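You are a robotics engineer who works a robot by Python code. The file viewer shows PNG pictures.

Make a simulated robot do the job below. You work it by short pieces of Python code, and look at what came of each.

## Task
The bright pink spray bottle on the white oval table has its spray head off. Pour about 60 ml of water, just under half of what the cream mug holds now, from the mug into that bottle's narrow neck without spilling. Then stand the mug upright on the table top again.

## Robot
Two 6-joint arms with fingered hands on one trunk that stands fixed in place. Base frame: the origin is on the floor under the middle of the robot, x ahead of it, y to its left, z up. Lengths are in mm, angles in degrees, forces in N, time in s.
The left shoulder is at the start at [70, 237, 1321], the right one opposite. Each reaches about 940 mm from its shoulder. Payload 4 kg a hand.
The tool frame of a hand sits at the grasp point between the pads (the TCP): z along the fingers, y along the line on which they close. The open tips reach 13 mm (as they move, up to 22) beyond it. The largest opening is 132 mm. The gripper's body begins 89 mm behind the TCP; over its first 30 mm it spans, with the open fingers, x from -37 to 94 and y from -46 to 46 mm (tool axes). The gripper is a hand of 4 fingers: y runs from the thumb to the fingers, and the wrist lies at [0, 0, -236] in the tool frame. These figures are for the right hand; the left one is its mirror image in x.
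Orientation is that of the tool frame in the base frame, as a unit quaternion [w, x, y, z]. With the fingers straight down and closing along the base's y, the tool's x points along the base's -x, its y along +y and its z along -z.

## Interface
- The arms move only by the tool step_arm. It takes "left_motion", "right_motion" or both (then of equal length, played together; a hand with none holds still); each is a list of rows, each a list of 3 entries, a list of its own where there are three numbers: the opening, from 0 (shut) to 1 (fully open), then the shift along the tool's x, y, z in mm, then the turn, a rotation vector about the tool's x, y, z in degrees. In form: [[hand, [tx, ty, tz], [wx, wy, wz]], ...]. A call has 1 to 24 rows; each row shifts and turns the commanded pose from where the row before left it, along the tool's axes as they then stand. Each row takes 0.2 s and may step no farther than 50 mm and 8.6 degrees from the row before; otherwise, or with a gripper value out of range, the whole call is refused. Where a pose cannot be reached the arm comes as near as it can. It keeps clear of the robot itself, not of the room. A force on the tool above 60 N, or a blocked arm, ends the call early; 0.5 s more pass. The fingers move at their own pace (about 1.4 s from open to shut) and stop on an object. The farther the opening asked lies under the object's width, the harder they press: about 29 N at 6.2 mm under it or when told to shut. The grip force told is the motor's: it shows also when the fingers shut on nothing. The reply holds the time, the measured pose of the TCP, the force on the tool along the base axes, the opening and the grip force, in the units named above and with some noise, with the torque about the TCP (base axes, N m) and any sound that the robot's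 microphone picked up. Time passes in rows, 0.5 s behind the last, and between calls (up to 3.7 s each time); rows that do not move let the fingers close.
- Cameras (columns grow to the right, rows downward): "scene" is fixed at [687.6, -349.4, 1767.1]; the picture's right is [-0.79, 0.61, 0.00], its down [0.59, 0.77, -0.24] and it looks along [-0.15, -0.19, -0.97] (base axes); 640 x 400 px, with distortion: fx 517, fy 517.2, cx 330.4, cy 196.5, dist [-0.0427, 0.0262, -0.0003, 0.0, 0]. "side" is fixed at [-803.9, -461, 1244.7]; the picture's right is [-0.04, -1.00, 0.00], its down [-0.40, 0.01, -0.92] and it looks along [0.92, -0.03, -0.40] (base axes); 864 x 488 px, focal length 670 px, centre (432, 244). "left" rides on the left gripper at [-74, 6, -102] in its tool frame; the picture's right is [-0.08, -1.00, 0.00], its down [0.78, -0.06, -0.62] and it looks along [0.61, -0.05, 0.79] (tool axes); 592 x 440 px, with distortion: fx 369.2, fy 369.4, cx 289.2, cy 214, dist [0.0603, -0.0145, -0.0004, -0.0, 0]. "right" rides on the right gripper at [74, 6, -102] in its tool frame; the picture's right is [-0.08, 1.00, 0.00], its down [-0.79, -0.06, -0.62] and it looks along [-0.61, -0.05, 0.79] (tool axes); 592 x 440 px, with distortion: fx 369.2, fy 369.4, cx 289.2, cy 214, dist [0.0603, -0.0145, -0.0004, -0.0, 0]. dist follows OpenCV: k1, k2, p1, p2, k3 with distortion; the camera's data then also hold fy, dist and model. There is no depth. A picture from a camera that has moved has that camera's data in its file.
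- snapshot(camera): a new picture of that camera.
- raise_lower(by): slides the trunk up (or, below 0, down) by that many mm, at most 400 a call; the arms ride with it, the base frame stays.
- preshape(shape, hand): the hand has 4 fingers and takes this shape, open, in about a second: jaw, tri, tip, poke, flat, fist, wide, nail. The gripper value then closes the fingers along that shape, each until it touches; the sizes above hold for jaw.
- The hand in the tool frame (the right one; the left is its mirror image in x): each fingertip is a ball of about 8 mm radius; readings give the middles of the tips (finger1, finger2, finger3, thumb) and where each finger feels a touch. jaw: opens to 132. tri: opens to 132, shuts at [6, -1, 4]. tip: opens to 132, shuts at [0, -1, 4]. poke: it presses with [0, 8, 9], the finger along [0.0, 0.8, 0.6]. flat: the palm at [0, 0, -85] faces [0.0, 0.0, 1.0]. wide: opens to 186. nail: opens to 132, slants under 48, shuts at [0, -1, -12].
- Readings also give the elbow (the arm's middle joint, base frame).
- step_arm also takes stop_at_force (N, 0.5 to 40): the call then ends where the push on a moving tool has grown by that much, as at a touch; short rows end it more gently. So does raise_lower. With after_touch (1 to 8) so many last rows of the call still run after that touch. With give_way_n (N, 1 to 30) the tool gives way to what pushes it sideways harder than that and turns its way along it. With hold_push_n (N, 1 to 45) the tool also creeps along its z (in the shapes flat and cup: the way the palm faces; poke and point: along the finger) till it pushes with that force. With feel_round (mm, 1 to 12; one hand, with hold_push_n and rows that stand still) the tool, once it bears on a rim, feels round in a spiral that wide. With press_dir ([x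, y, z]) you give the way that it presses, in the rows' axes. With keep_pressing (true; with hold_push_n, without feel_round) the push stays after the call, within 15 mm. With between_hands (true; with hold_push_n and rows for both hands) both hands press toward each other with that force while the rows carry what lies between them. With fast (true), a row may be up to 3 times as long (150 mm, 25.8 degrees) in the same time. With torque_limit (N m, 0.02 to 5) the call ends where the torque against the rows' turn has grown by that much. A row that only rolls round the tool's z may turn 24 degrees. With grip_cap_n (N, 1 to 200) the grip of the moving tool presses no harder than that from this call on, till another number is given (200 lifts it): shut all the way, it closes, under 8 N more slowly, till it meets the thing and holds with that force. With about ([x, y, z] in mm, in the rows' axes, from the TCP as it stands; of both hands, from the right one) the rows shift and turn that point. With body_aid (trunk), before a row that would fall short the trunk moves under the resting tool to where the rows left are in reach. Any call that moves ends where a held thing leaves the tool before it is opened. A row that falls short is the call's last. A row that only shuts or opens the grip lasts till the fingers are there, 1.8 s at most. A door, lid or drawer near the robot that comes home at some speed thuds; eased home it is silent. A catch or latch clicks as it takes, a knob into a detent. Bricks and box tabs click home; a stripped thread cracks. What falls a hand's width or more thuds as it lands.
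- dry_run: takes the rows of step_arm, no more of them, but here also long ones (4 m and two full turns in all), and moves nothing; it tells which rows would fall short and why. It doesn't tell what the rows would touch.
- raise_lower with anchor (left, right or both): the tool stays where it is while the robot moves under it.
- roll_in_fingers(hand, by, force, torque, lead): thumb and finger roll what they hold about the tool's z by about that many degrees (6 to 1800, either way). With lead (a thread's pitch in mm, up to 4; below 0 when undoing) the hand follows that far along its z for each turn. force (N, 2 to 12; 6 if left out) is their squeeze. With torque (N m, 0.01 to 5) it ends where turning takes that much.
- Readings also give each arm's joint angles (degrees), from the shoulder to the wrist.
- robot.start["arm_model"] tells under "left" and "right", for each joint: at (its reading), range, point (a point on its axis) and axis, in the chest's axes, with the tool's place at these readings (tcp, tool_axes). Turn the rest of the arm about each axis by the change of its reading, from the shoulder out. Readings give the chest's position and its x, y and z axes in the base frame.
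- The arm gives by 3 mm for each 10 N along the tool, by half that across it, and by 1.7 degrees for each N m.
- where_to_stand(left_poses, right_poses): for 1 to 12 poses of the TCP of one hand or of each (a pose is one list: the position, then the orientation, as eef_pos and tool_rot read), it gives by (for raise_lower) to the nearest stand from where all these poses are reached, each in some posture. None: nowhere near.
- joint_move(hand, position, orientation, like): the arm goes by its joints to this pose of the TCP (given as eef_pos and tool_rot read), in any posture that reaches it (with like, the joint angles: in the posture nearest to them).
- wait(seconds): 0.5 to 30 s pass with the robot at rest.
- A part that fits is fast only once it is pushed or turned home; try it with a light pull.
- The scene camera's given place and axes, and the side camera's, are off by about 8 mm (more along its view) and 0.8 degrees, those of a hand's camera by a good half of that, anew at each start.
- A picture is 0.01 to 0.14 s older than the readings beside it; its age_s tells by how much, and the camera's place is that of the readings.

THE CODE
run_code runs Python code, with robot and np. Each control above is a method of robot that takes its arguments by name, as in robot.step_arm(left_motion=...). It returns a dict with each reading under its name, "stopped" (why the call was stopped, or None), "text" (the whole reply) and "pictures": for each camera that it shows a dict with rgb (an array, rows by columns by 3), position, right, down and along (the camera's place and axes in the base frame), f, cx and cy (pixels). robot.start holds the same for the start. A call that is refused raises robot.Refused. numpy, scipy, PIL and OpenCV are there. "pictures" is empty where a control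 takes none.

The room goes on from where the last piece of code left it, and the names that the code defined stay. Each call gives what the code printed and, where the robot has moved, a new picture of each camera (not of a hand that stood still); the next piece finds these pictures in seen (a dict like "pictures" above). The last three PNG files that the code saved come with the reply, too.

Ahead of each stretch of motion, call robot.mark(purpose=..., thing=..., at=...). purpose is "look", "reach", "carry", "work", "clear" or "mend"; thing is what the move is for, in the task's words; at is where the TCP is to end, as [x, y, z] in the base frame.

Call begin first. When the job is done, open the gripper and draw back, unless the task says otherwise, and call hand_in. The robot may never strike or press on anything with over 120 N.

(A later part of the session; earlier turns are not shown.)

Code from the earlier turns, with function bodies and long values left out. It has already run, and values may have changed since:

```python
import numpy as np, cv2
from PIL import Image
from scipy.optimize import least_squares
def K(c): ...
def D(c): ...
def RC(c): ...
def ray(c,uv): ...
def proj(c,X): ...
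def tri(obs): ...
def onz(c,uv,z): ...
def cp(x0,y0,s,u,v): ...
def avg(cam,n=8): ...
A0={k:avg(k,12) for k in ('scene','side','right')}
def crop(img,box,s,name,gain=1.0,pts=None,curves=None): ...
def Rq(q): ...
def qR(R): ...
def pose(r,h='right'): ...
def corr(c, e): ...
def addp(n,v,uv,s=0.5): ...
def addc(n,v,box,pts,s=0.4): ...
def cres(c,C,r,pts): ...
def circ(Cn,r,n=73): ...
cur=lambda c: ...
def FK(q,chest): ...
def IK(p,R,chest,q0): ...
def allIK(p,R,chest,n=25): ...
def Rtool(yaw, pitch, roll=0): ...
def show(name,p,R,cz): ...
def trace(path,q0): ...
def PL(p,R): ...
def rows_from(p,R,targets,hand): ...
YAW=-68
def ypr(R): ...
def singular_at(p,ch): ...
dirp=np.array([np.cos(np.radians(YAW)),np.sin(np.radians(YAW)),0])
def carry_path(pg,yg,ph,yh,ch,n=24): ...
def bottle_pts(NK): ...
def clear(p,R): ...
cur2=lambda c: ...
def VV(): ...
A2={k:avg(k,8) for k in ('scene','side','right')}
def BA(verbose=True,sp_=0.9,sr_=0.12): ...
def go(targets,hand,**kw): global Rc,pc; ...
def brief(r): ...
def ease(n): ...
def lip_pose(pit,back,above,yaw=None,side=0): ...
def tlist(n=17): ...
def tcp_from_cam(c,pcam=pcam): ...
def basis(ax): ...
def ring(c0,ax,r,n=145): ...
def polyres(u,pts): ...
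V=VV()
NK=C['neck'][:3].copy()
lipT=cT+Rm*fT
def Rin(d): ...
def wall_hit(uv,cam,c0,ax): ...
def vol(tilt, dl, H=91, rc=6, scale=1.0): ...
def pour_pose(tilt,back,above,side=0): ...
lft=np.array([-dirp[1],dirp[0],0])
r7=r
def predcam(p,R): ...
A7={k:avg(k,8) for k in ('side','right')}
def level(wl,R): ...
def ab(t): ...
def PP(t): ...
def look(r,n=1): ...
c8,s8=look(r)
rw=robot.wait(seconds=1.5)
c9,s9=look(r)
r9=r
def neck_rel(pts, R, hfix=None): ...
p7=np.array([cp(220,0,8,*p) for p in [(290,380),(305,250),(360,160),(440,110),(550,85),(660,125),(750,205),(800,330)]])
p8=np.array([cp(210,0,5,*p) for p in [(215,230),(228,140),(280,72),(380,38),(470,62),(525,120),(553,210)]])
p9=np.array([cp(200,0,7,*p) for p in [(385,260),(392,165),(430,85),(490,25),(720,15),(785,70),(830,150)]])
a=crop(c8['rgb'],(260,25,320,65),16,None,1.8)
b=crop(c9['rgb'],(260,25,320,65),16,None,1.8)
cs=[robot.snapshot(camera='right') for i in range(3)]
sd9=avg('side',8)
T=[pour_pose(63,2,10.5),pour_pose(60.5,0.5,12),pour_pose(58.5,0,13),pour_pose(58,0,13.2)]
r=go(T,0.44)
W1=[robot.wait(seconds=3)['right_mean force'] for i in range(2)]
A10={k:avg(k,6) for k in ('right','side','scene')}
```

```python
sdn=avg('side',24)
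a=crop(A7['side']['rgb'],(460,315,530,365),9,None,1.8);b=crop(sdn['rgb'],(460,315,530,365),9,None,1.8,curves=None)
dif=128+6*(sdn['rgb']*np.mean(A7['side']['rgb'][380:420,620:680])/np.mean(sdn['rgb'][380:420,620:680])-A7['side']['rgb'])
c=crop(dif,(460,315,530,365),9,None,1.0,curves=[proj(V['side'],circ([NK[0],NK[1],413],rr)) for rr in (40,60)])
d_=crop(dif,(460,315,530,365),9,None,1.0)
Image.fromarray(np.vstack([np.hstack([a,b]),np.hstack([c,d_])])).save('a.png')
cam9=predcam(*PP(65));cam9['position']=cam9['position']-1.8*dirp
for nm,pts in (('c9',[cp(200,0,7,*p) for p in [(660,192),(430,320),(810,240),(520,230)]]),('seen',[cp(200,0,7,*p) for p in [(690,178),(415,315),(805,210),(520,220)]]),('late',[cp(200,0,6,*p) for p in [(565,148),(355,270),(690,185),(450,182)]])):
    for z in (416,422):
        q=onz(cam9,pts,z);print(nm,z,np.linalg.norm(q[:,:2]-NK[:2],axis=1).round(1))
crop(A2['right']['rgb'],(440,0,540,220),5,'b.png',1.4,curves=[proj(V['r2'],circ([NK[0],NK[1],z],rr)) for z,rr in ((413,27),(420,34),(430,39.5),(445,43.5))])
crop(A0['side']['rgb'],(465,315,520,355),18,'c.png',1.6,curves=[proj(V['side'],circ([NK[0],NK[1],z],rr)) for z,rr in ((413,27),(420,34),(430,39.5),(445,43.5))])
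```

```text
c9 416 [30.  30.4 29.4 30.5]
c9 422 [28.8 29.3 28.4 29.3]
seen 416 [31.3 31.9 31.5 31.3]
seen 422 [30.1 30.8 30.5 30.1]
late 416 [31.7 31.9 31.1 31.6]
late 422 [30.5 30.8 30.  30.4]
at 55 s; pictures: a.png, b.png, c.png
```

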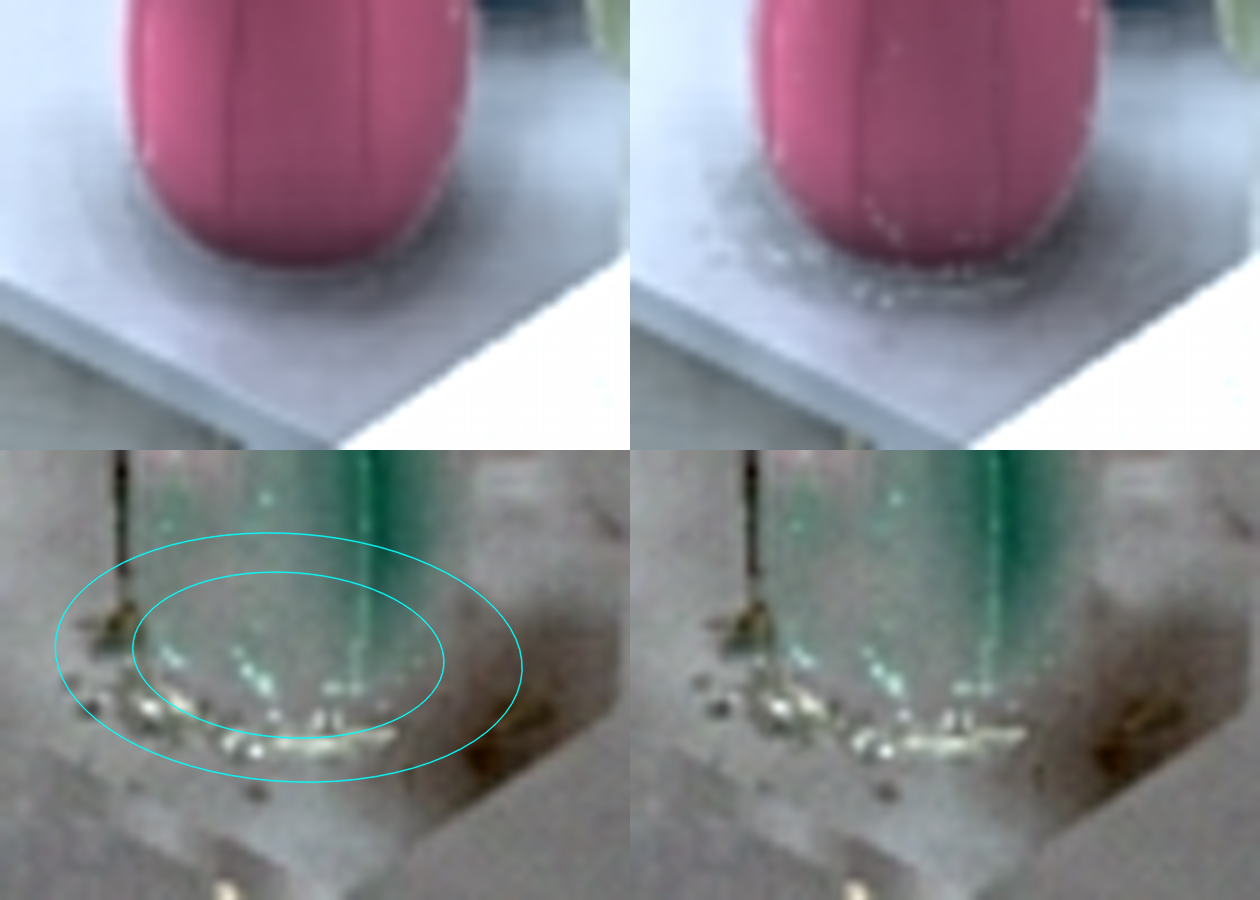

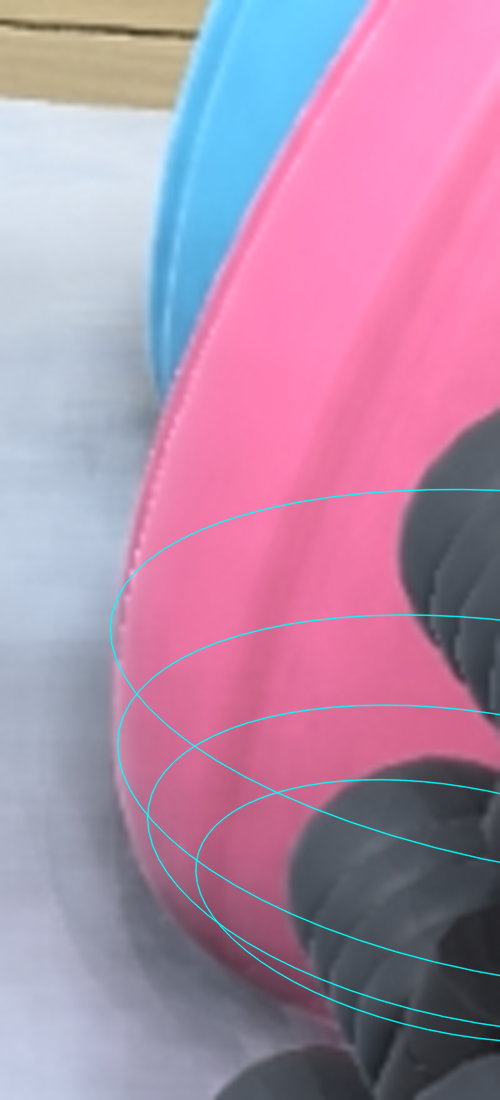

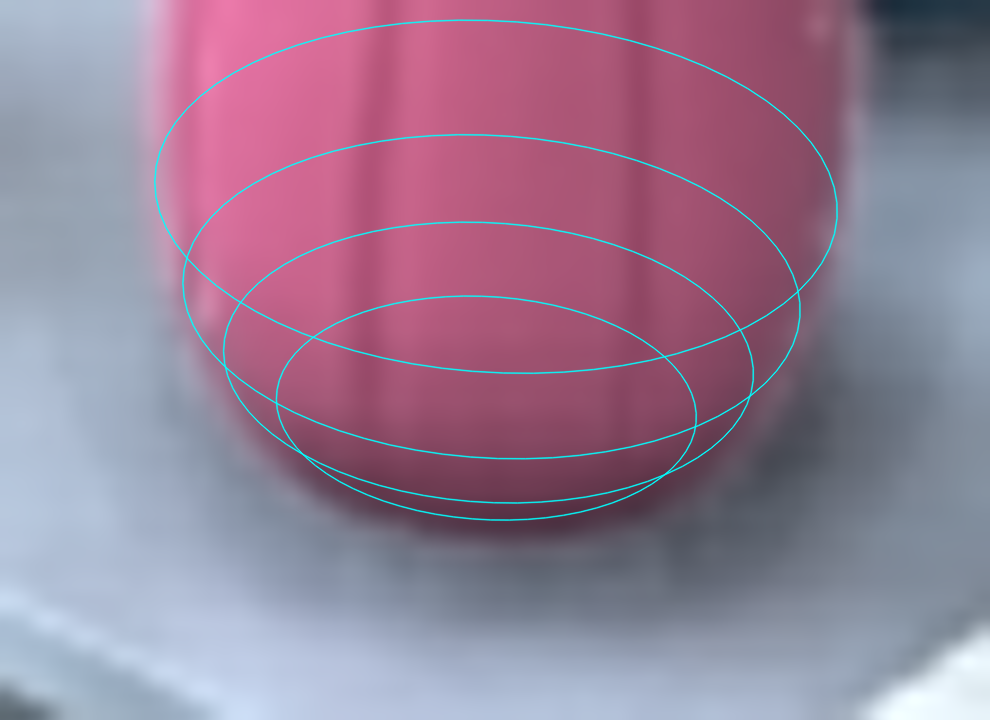

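```python
mask=np.zeros((488,864),np.uint8)
cv2.fillPoly(mask,[np.array([(486,292),(500,290),(507,300),(511,314),(510,330),(504,340),(493,342),(483,339),(477,330),(476,315),(479,302)],np.int32)],1)
def spots(img):
    g=np.asarray(img,np.float32)[...,1:].mean(2)
    th_=cv2.morphologyEx(g,cv2.MORPH_TOPHAT,np.ones((3,3),np.uint8))
    return int(((th_>9)&(mask>0)).sum()),round(float(np.clip(th_-6,0,None)[mask>0].sum()))
print('clean',spots(s8['rgb']),'spilling',spots(s9['rgb']),'now',[spots(robot.snapshot(camera='side')['pictures']['side']['rgb']) for i in range(4)])
p10=np.array([cp(200,0,6,*p) for p in [(350,250),(385,180),(450,130),(530,114),(610,135),(680,190),(715,255)]])
print('58',neck_rel(p10,Rtool(YAW,60.15),13))
wl=[cp(200,0,6,*p) for p in [(172,895),(220,820),(290,715),(400,603),(500,567),(600,557),(690,580),(780,640),(880,735),(980,890)]]
tilt,lv,dl=level(wl,Rtool(YAW,60.15));print(tilt,dl.round(1),[round(vol(tilt,np.median(dl),H),1) for H in (88,90,92)])
for t in (62,64,66,68,70,72):
    a_=1.1/np.sin(np.radians(t))+14.7/np.tan(np.radians(t))+2.8;print(t,round(a_,1),clear(*pour_pose(t,-2,a_)))
```

```text
clean (5, 36) spilling (48, 510) now [(9, 82), (8, 80), (6, 80), (9, 80)]
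58 (array([ 2.17, -0.29, 10.  ]), np.float64(0.54))
58.03583814687688 [14.1 15.3 15.2 14.4 14.7 14.5 14.4 14.8 14.7 14.9] [82.3, 87.5, 92.9]
62 11.9 {'mug': np.float64(2.7), 'handle': 27, 'fing': 43, 'low': 110, 'tilt': 64}
64 11.2 {'mug': np.float64(2.6), 'handle': 27, 'fing': 43, 'low': 112, 'tilt': 66}
66 10.5 {'mug': np.float64(2.7), 'handle': 27, 'fing': 43, 'low': 114, 'tilt': 68}
68 9.9 {'mug': np.float64(2.7), 'handle': 27, 'fing': 43, 'low': 117, 'tilt': 70}
70 9.3 {'mug': np.float64(2.8), 'handle': 27, 'fing': 42, 'low': 119, 'tilt': 72}
72 8.7 {'mug': np.float64(2.8), 'handle': 27, 'fing': 42, 'low': 122, 'tilt': 74}
at 55 s; pictures: none, as the robot has not moved
```

```python
print('earlier left',rw.get('left_mean force'))
for i in range(3):
    rw=robot.wait(seconds=3);print(rw['t'],rw['right_mean force'],rw.get('left_mean force'))
c11=avg('right',6)
a=crop(A10['right']['rgb'],(210,0,380,180),4,None,1.9);b=crop(c11['rgb'],(210,0,380,180),4,None,1.9);Image.fromarray(np.hstack([a,b])).save('a.png')
```

```text
earlier left [0.04, -0.09, -0.14]
57.5 [-0.09, -0.03, -1.95] [0.15, 0.11, -0.12]
60.5 [-0.06, 0.16, -1.85] [-0.06, -0.06, 0.0]
63.5 [-0.01, 0.06, -2.08] [0.18, 0.09, -0.07]
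at 64 s; pictures: scene, side, a.png
```

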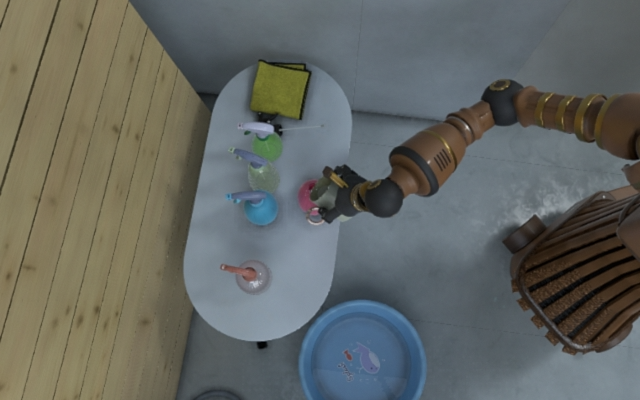

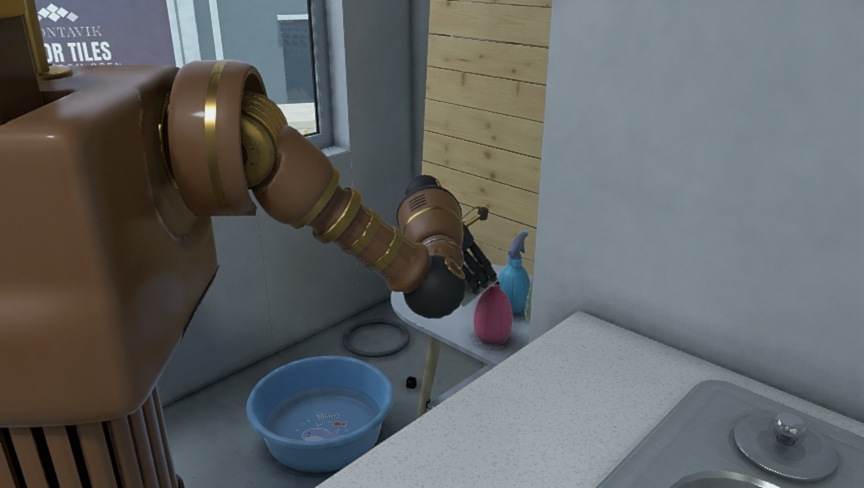

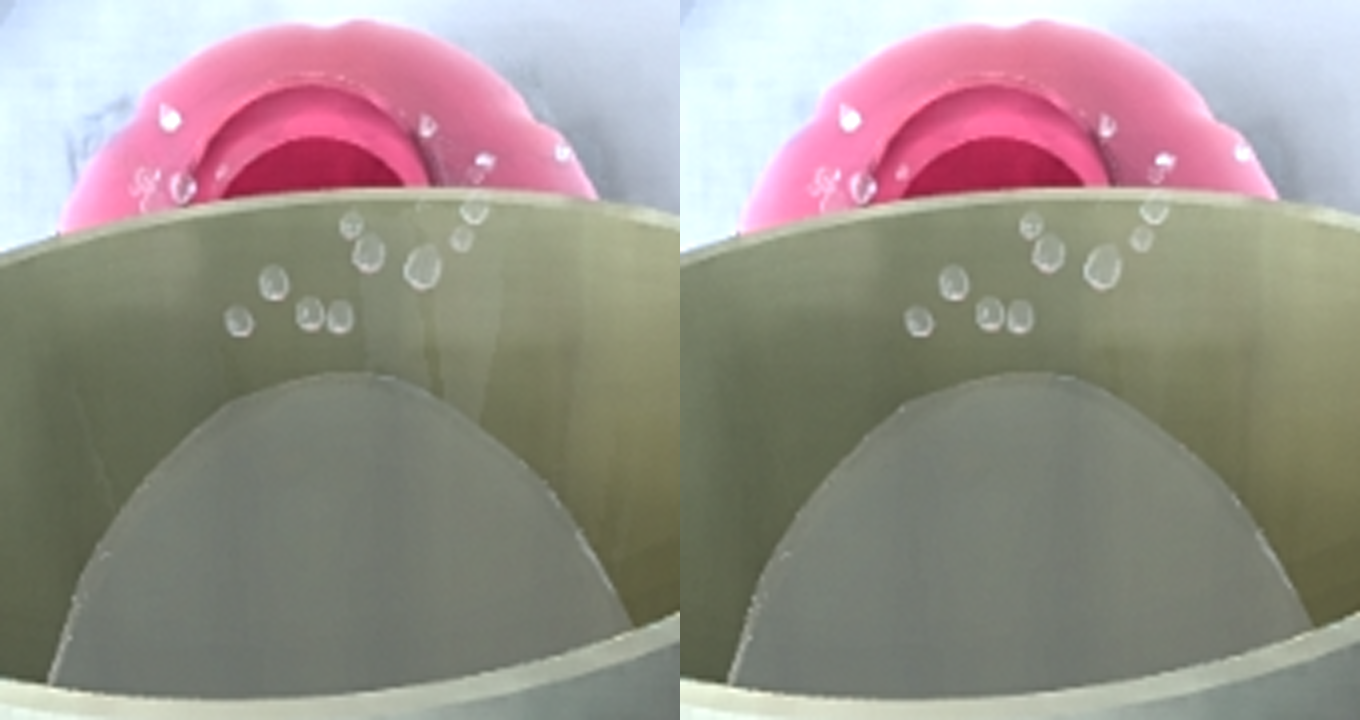

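```python
def ab2(t): return 1.1/np.sin(np.radians(t))+14.7/np.tan(np.radians(t))+2.8
BK,SD=-3.3,1.4
def PP(t): return pour_pose(t,BK,ab2(t),SD)
robot.mark(purpose='work',thing='pour water from the cream mug into the pink spray bottle',at=[float(v) for v in PP(73)[0].round(0)])
T=[pour_pose(58+6*s,BK*min(1,1.5*s),max(13.2+(ab2(64)-13.2)*s,ab2(58+6*s)),SD*min(1,1.5*s)) for s in ease(10)]+[PP(t) for t in np.linspace(64,65,11)[1:]]
log=[]
def seg(T):
    r=go(T,0.44);c=robot.snapshot(camera='right')['pictures']['right'];s=robot.snapshot(camera='side')['pictures']['side']
    sp_=spots(s['rgb']);log.append((r,c,s));print(r['t'],ypr(pose(r)[1]).round(1),r['right_wrist_force'],sp_);return sp_[1]>220 or r['stopped']
def tip_back(t):
    return go([PP(t-2),PP(t-4.5),PP(t-6.5),PP(t-7)],0.44)
tiltc=65;bad=seg(T)
while not bad and tiltc<67.7:
    bad=seg([PP(t) for t in np.linspace(tiltc,tiltc+1.4,17)[1:]]);tiltc+=1.4
if bad: tip_back(tiltc);print('tipped back from',tiltc);tmax=tiltc;tiltc-=7
Image.fromarray(np.vstack([np.hstack([crop(c['rgb'],(200,0,390,90),5,None,1.7),crop(s['rgb'],(465,272,525,362),5,None,1.8)]) for r,c,s in log])).save('a.png')
```

```text
67.6 [-67.9  66.9  -0.1] [0.3, 0.4, -1.6] (11, 102)
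71.4 [-68.   68.6  -0.1] [-0.4, -1.2, -1.9] (6, 78)
75.4 [-68.   70.3  -0.1] [0.4, -0.5, -1.2] (16, 143)
at 76 s; pictures: scene, right, side, a.png
```

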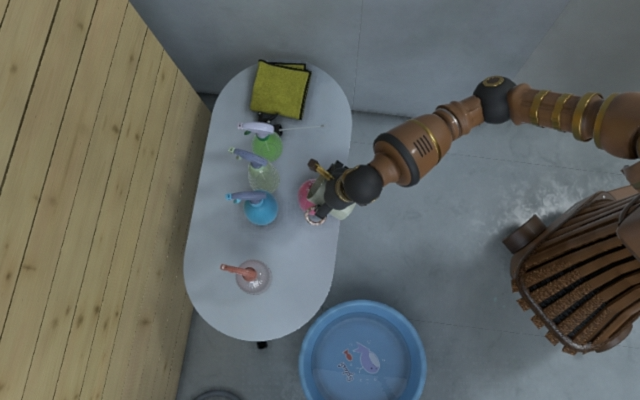

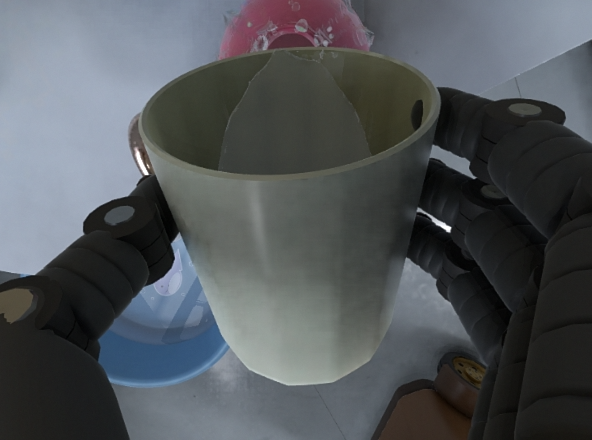

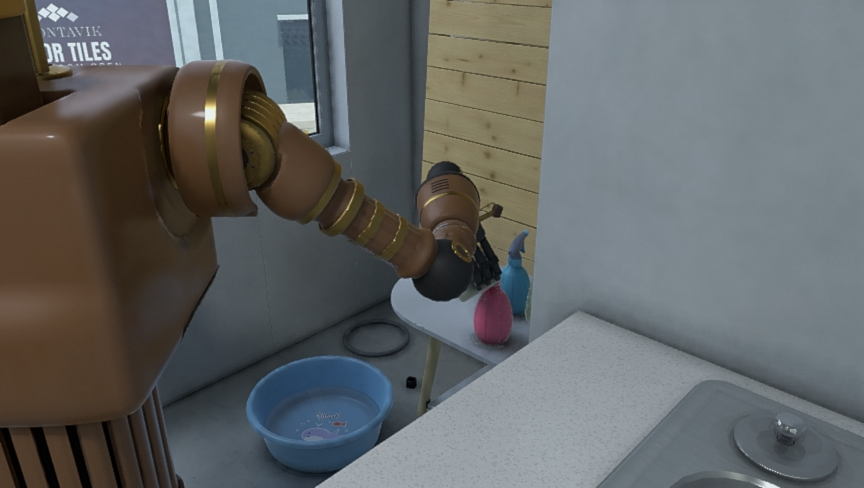

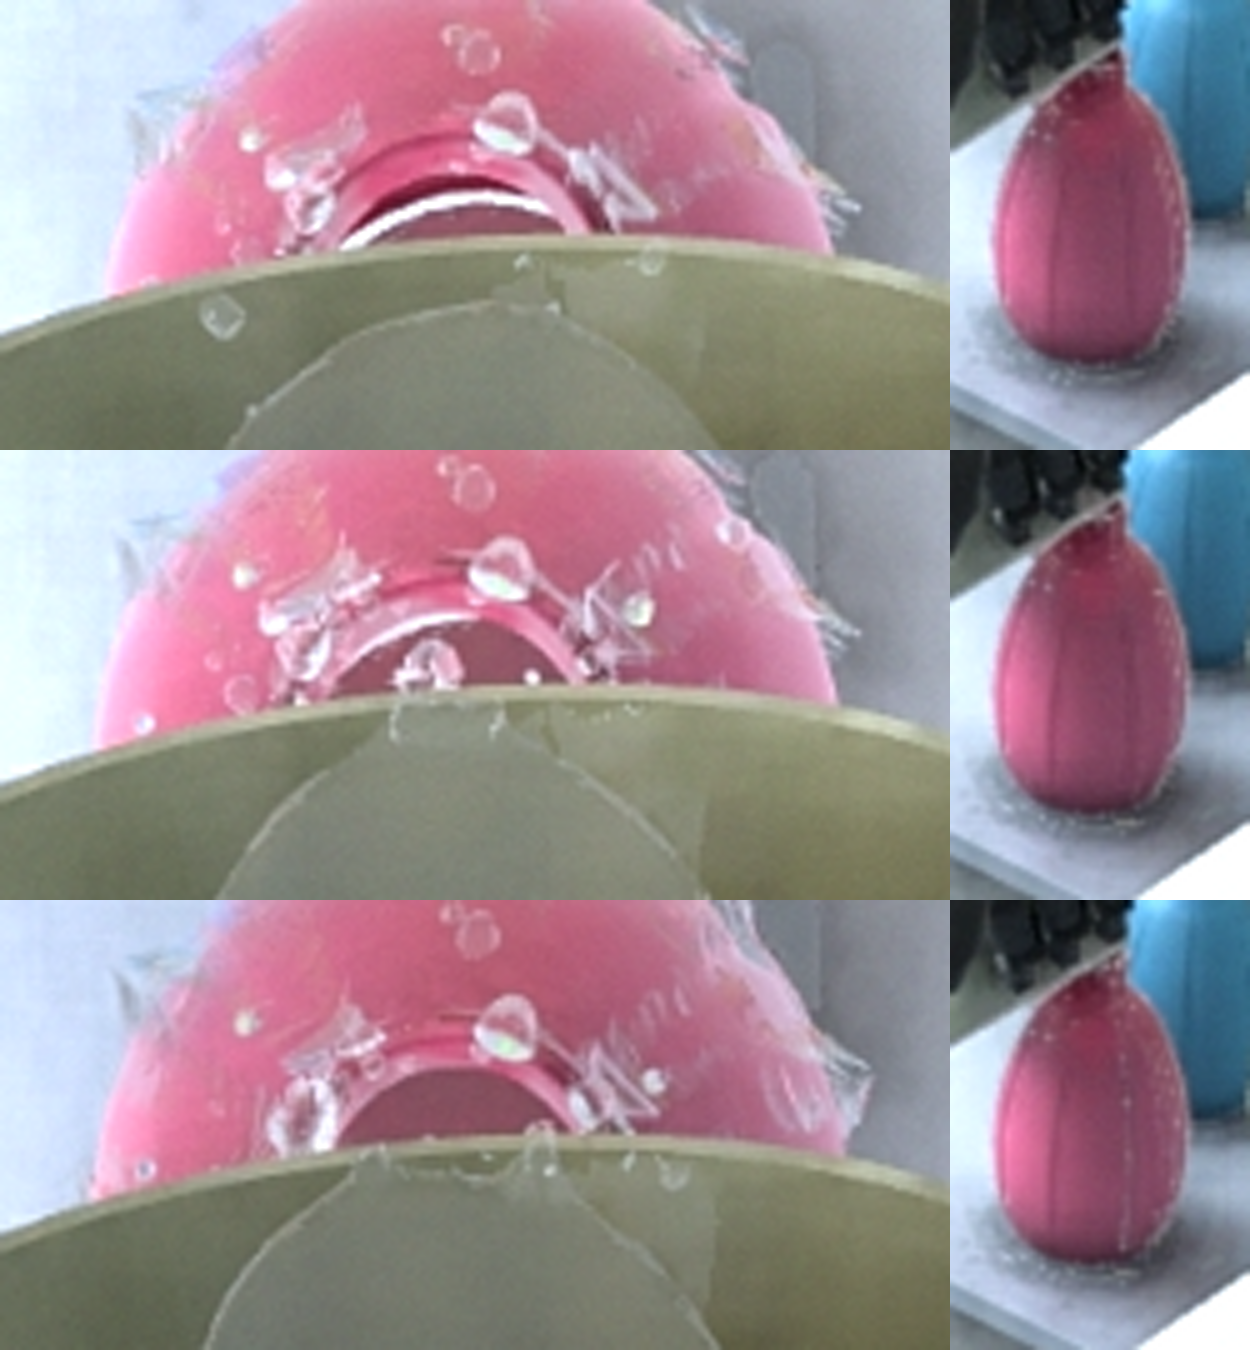

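```python
seq=[]
for i in range(4):
    seq.append((robot.snapshot(camera='right')['pictures']['right'],robot.snapshot(camera='side')['pictures']['side']))
print([spots(s['rgb']) for c,s in seq])
Image.fromarray(np.vstack([np.hstack([crop(c['rgb'],(200,0,390,90),5,None,1.7),crop(s['rgb'],(465,272,525,362),5,None,1.8)]) for c,s in (seq[0],seq[3])])).save('a.png')
crop(seq[3][0]['rgb'],(205,0,385,185),6,'b.png',1.9)
crop(avg('scene',4)['rgb'],(275,155,355,240),11,'c.png',1.5)
```

```text
[(12, 115), (13, 112), (12, 108), (10, 104)]
at 80 s; pictures: a.png, b.png, c.png
```

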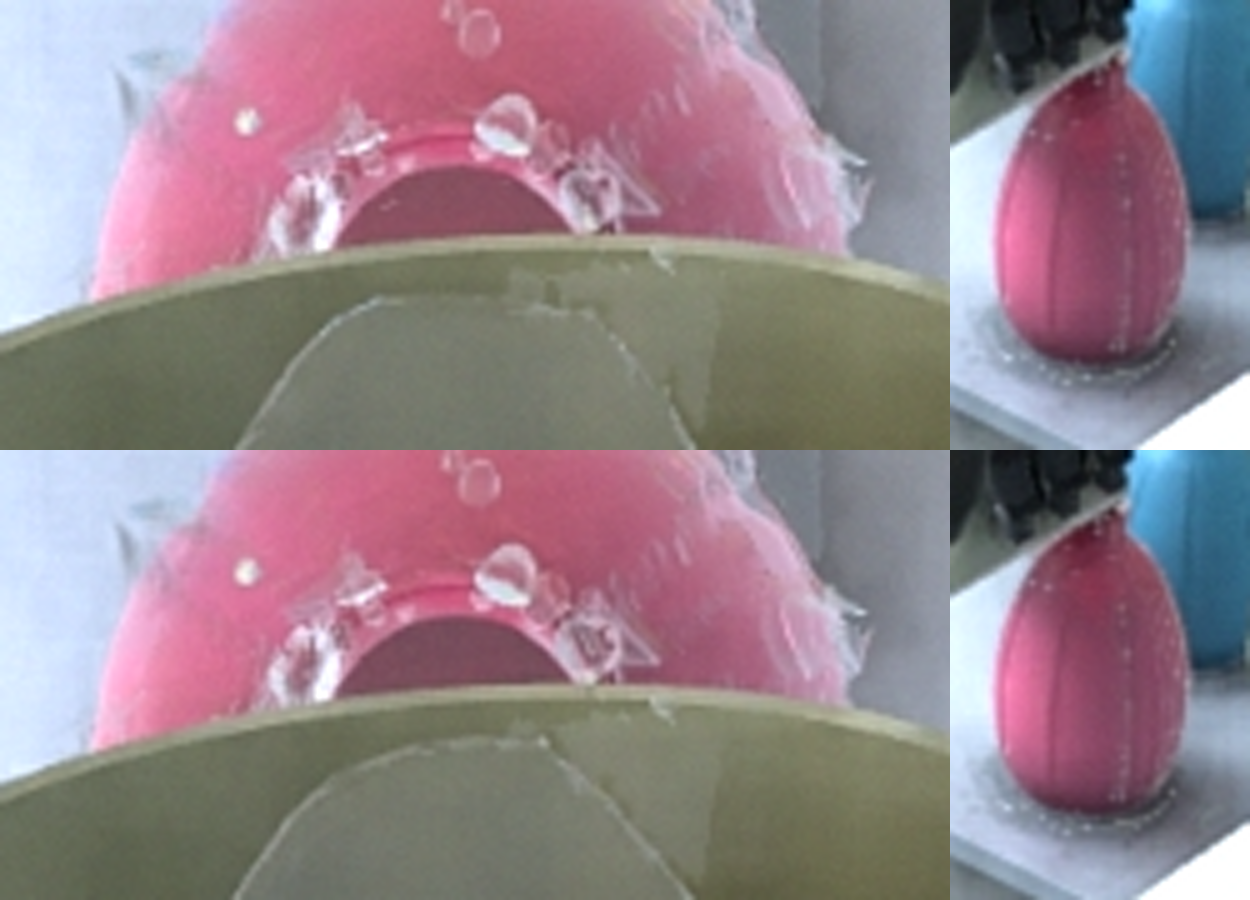

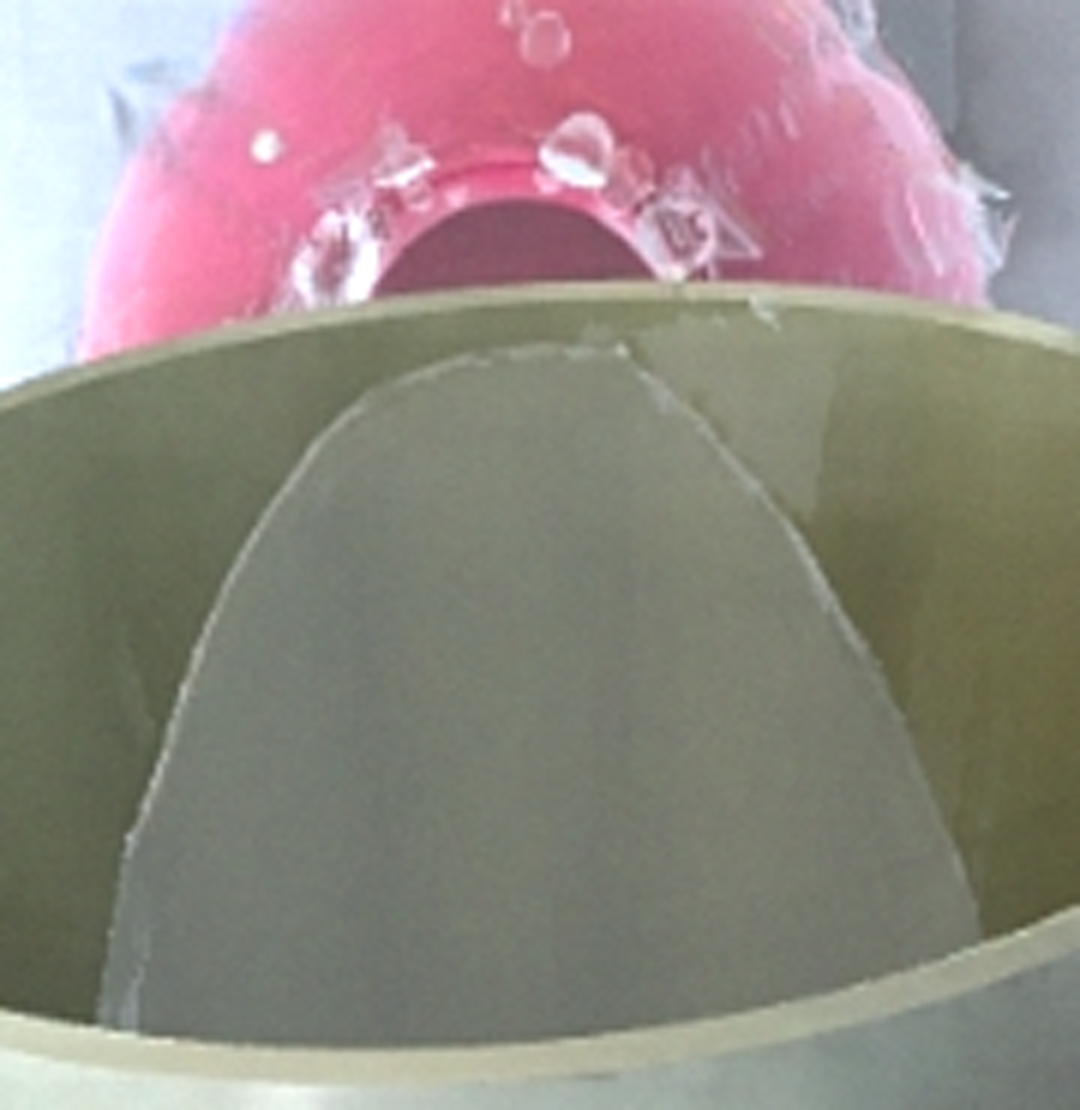

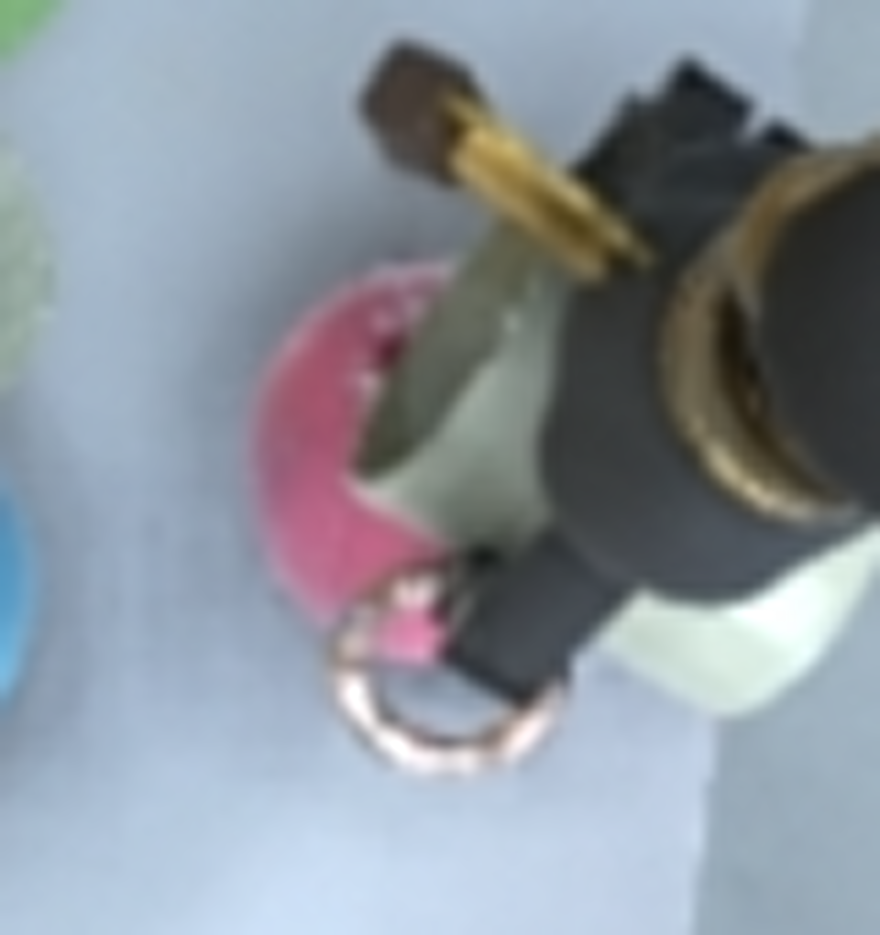

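```python
def inner_fit(pts,pit,h,free=False,r=10.6,d=16):
    R=Rtool(YAW,pit);cam=predcam(np.zeros(3),R);L=R@lipT
    f=lambda x:polyres(proj(cam,circ(L+x[0]*dirp-x[1]*lft-[0,0,h+d],x[2] if free else r)),pts)
    s=least_squares(f,[2,0,r] if free else [2,0]);return s.x.round(2),np.abs(s.fun).max().round(2)
i7=np.array([cp(220,0,8,*p) for p in [(343,385),(400,288),(555,228),(690,285),(753,365)]])
i9=np.array([cp(200,0,7,*p) for p in [(420,250),(470,125),(610,70),(740,120),(808,230)]])
i12=np.array([cp(205,0,6,*p) for p in [(378,290),(430,228),(520,198),(600,222),(655,275)]])
print(inner_fit(i7,55.95,14),inner_fit(i9,67.1,9.2),inner_fit(i12,70.2,9.9))
print(inner_fit(i7,55.95,14,True),inner_fit(i9,67.1,9.2,True),inner_fit(i12,70.2,9.9,True))
wl=[cp(205,0,6,*p) for p in [(100,1000),(130,835),(200,650),(310,450),(400,375),(540,343),(680,405),(780,510),(870,665),(975,920)]]
tilt,lv,dl=level(wl,Rtool(YAW,70.15));print(tilt,dl.round(1),[round(vol(tilt,np.median(dl),H),1) for H in (88,90,92)])
print([(t,round(vol(t,3,90),1)) for t in (68,70,71,72,73,74)])
```

```text
(array([ 8.94, -0.65]), np.float64(1.83)) (array([ 7.85, -0.51]), np.float64(2.29)) (array([-2.01,  0.59]), np.float64(0.75))
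(array([ 7.44, -0.73, 11.75]), np.float64(0.42)) (array([ 6.54, -0.56, 11.65]), np.float64(0.9)) (array([-2.92,  0.56, 11.35]), np.float64(0.15))
68.0357747189802 [1.5 1.3 2.8 2.3 2.5 2.5 2.5 2.4 2.9 2.2] [64.5, 68.1, 71.8]
[(68, 67.2), (70, 57.8), (71, 53.2), (72, 48.8), (73, 44.6), (74, 40.4)]
at 80 s; pictures: none, as the robot has not moved
```

```python
def ab3(t): return 1.1/np.sin(np.radians(t))+11.7/np.tan(np.radians(t))+2.3
BK,SD=1.0,1.0
def PP(t): return pour_pose(t,BK,ab3(t),SD)
T=[pour_pose(67.8,-3.3+(BK+3.3)*s,ab2(67.8)+(ab3(67.8)-ab2(67.8))*s,1.4+(SD-1.4)*s) for s in ease(10)]+[PP(t) for t in np.linspace(67.8,68.4,15)[1:]]
log=[];tiltc=68.4;bad=seg(T)
while not bad and tiltc<70.5:
    bad=seg([PP(t) for t in np.linspace(tiltc,tiltc+1.1,25)[1:]]);tiltc+=1.1
print(tiltc,bad)
Image.fromarray(np.vstack([np.hstack([crop(c['rgb'],(200,0,390,90),5,None,1.7),crop(s['rgb'],(465,272,525,362),5,None,1.8)]) for r,c,s in log])).save('a.png')
```

```text
85.6 [-68.8  70.7  -0.9] [-0.5, -0.1, -1.1] (6, 70)
91.0 [-68.   72.1  -0. ] [-0.2, 0.9, -2.3] (15, 214)
96.3 [-68.1  73.   -0.3] [0.0, 0.6, -1.0] (12, 139)
70.6 None
at 97 s; pictures: scene, right, side, a.png
```

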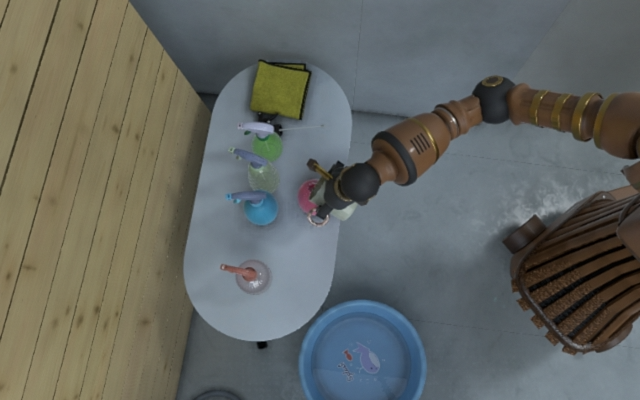

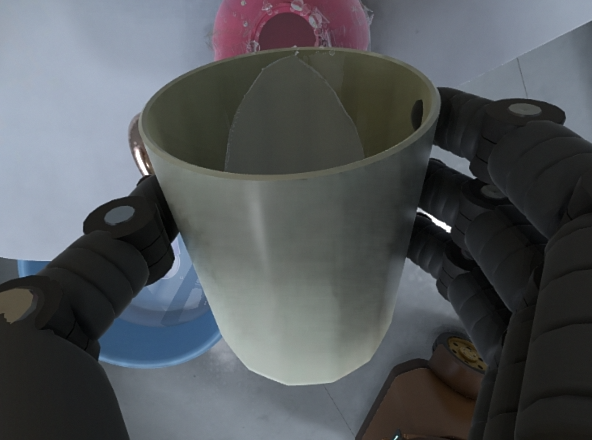

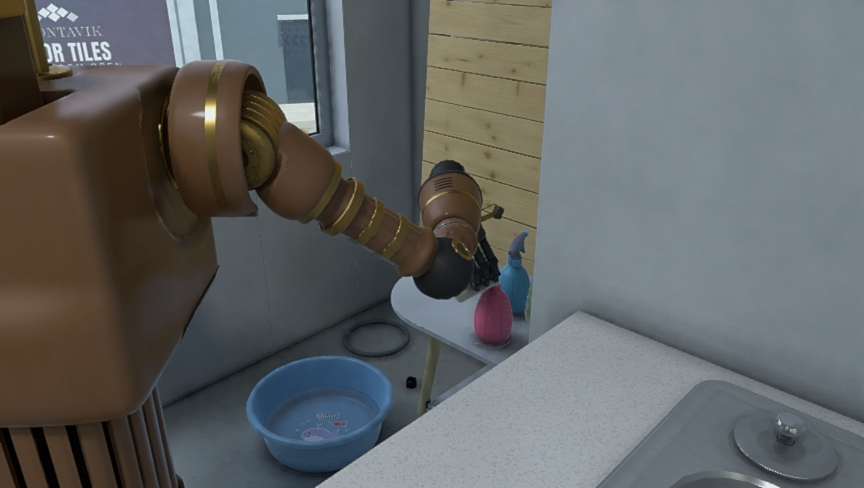

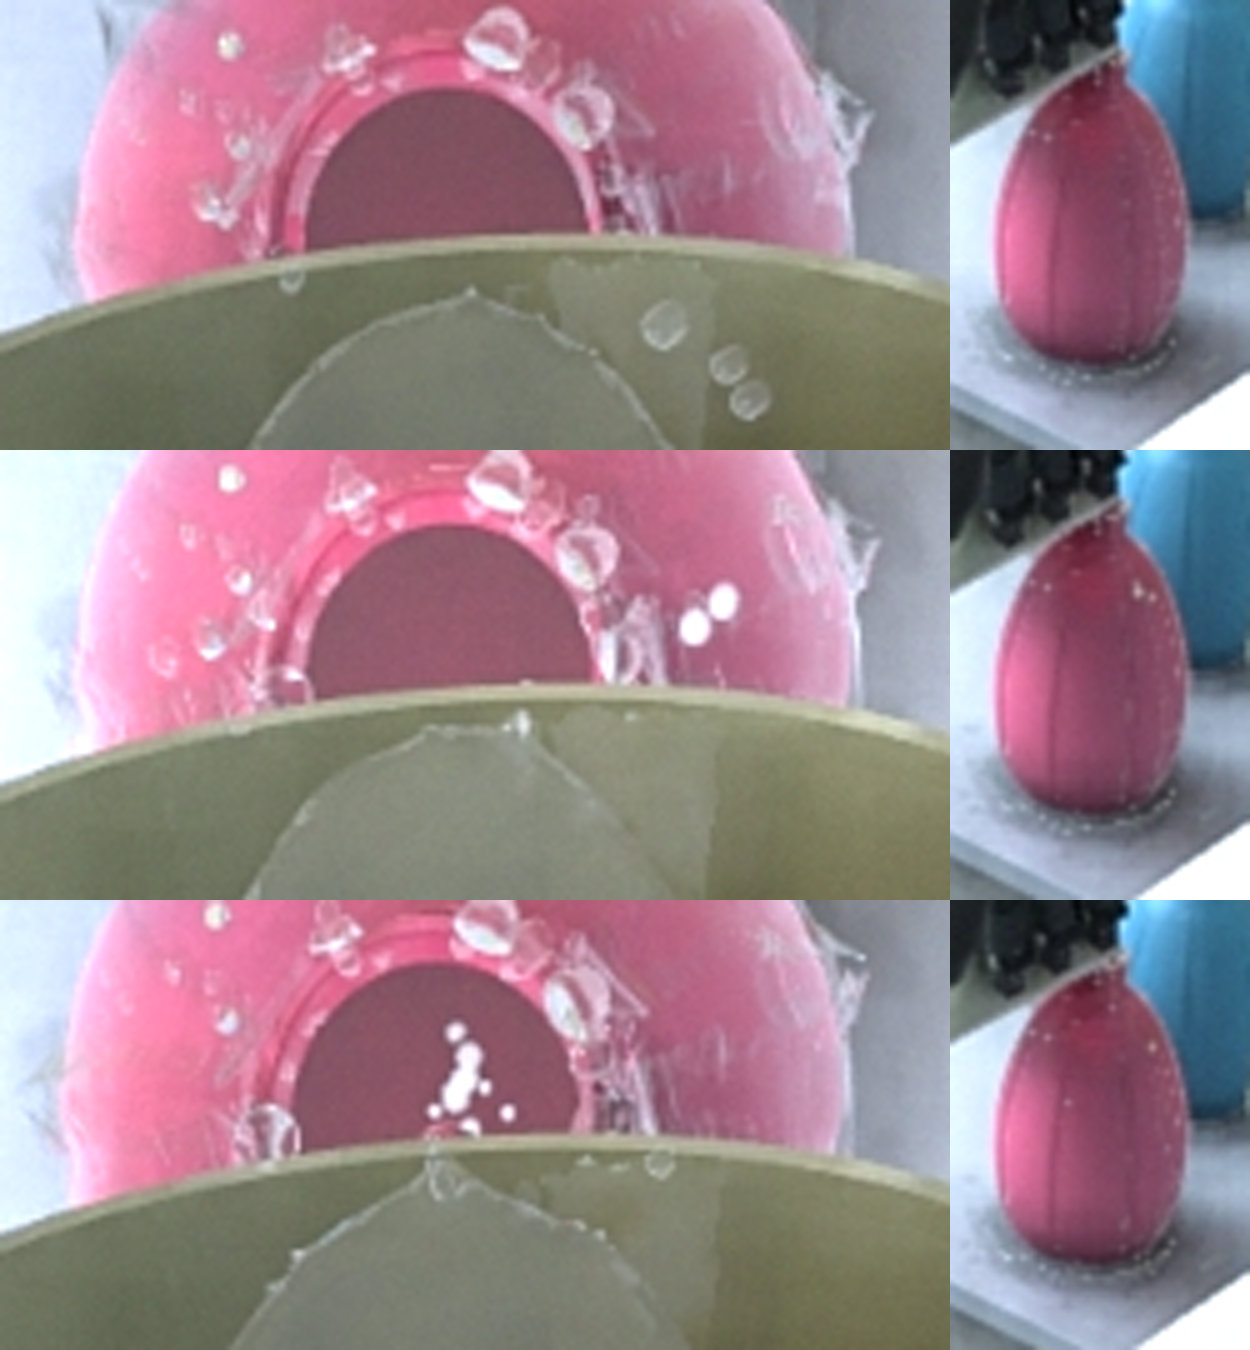

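```python
W2=[robot.wait(seconds=3)['right_mean force'] for i in range(2)];print(W2)
c13=avg('right',5)
crop(c13['rgb'],(205,0,385,185),6,'b.png',1.9)
```

```text
[[0.08, 0.02, -1.61], [-0.02, 0.07, -1.59]]
at 108 s; pictures: scene, side, b.png
```

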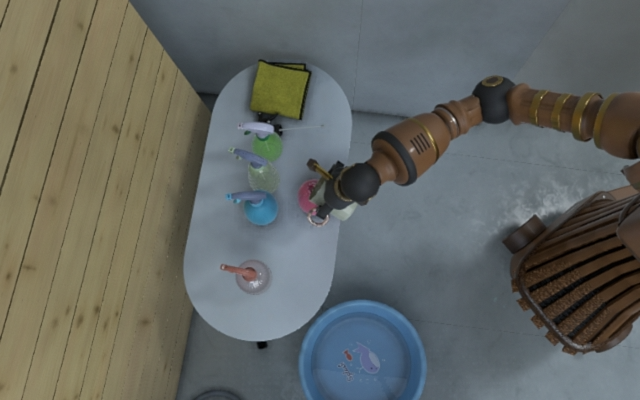

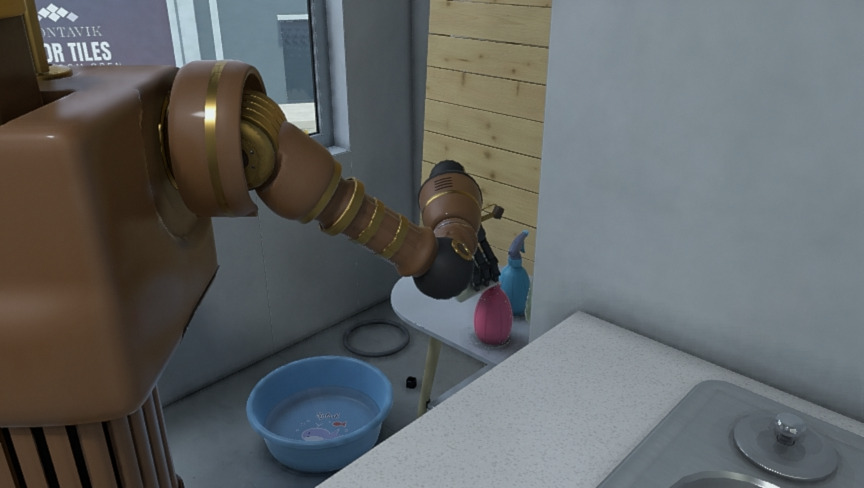

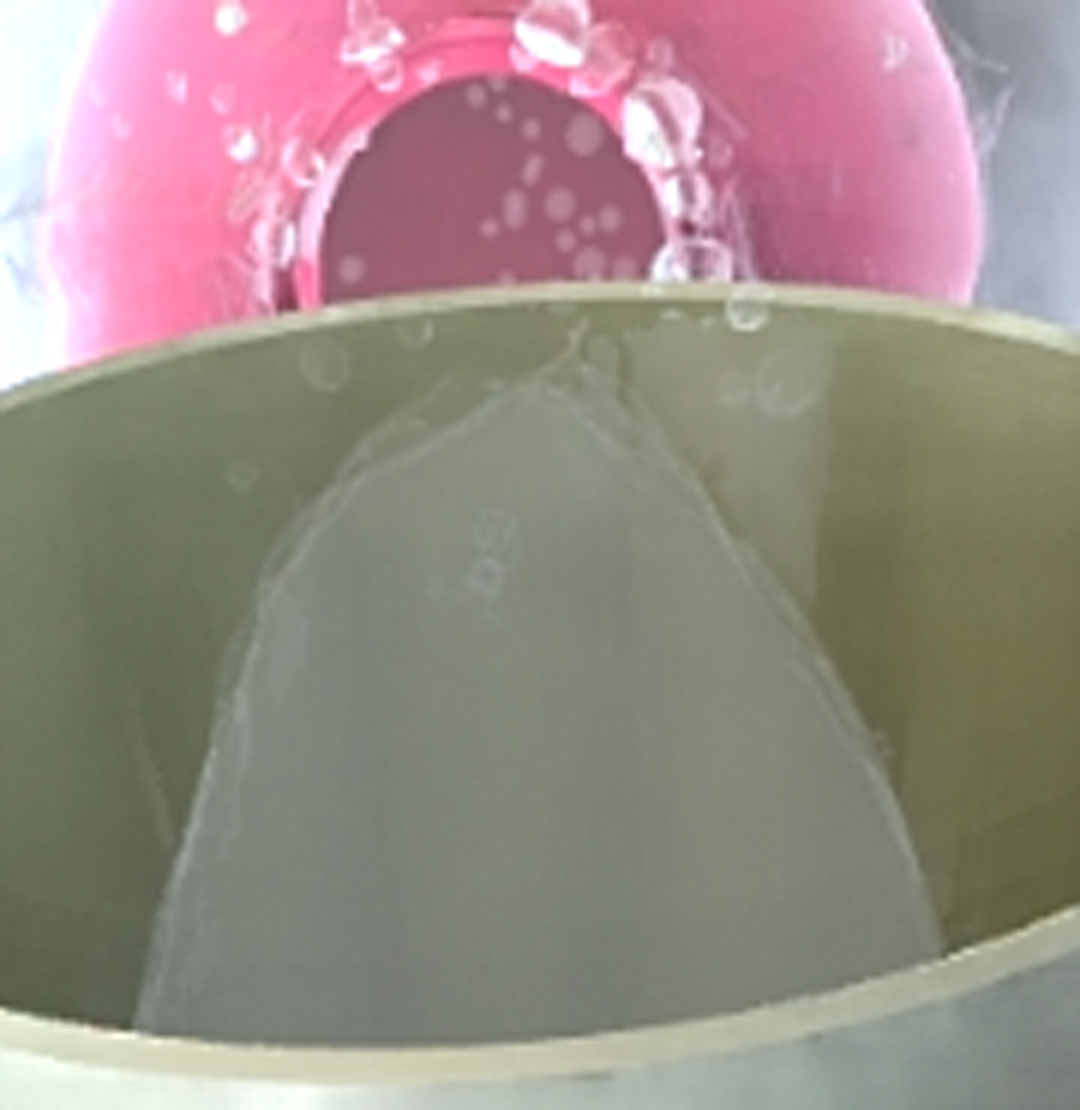

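```python
T=[pour_pose(70.6+(54-70.6)*s,BK-0.7*min(1,3*s),ab3(70.6+(54-70.6)*s)+2.5*s,SD) for s in ease(10)]
print([clear(*t)['mug'] for t in T])
robot.mark(purpose='work',thing='end the pour from the cream mug',at=[float(v) for v in T[-1][0].round(0)])
r=go(T,0.44);brief(r)
W3=[robot.wait(seconds=3)['right_mean force'] for i in range(2)];print(W3)
c14=avg('right',5)
crop(c14['rgb'],(205,0,385,185),6,'b.png',1.9)
```

```text
[np.float64(2.5), np.float64(2.6), np.float64(2.7), np.float64(2.9), np.float64(3.0), np.float64(3.3), np.float64(3.5), np.float64(3.6), np.float64(3.7), np.float64(3.7)]
t 110.2 p [ 504.8 -592.5  582.2] ypr [-67.3   56.45   0.47] cmd [ 504.2 -591.3  584. ] [-68.    56.11  -0.  ]
right_wrist_force: [0.4, 0.4, -1.6]
right_ft_torque: [-0.01, 0.0, 0.03]
right_gripper_width: 68.0
right_grip_force: 28.6
right_shape: jaw
right_fingertips: [[22.5, 42.9, 4.8], [0.3, 43.1, 5.3], [-22.8, 41.8, 6.3], [-0.1, -43.6, 2.7]]
right_touch: [[22.6, 37.6, 4.7], [0.0, 38.4, 5.7], [-23.0, 37.3, 6.5], [-0.1, -37.8, 3.2]]
right_joint angles: [2.5, 43.7, 0.0, 98.2, 12.3, -88.0, 161.9]
right_elbow: [114.5, -482.9, 751.7]
right joints allow a turn about the tool's z of: [10.0, -330.0]
trunk travel left (down, up): [-492.0, 448.0]
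chest position: [-0.7, -0.3, 1009.2]
[[0.11, 0.17, -1.43], [0.04, 0.01, -1.56]]
at 116 s; pictures: scene, right, side, b.png
```

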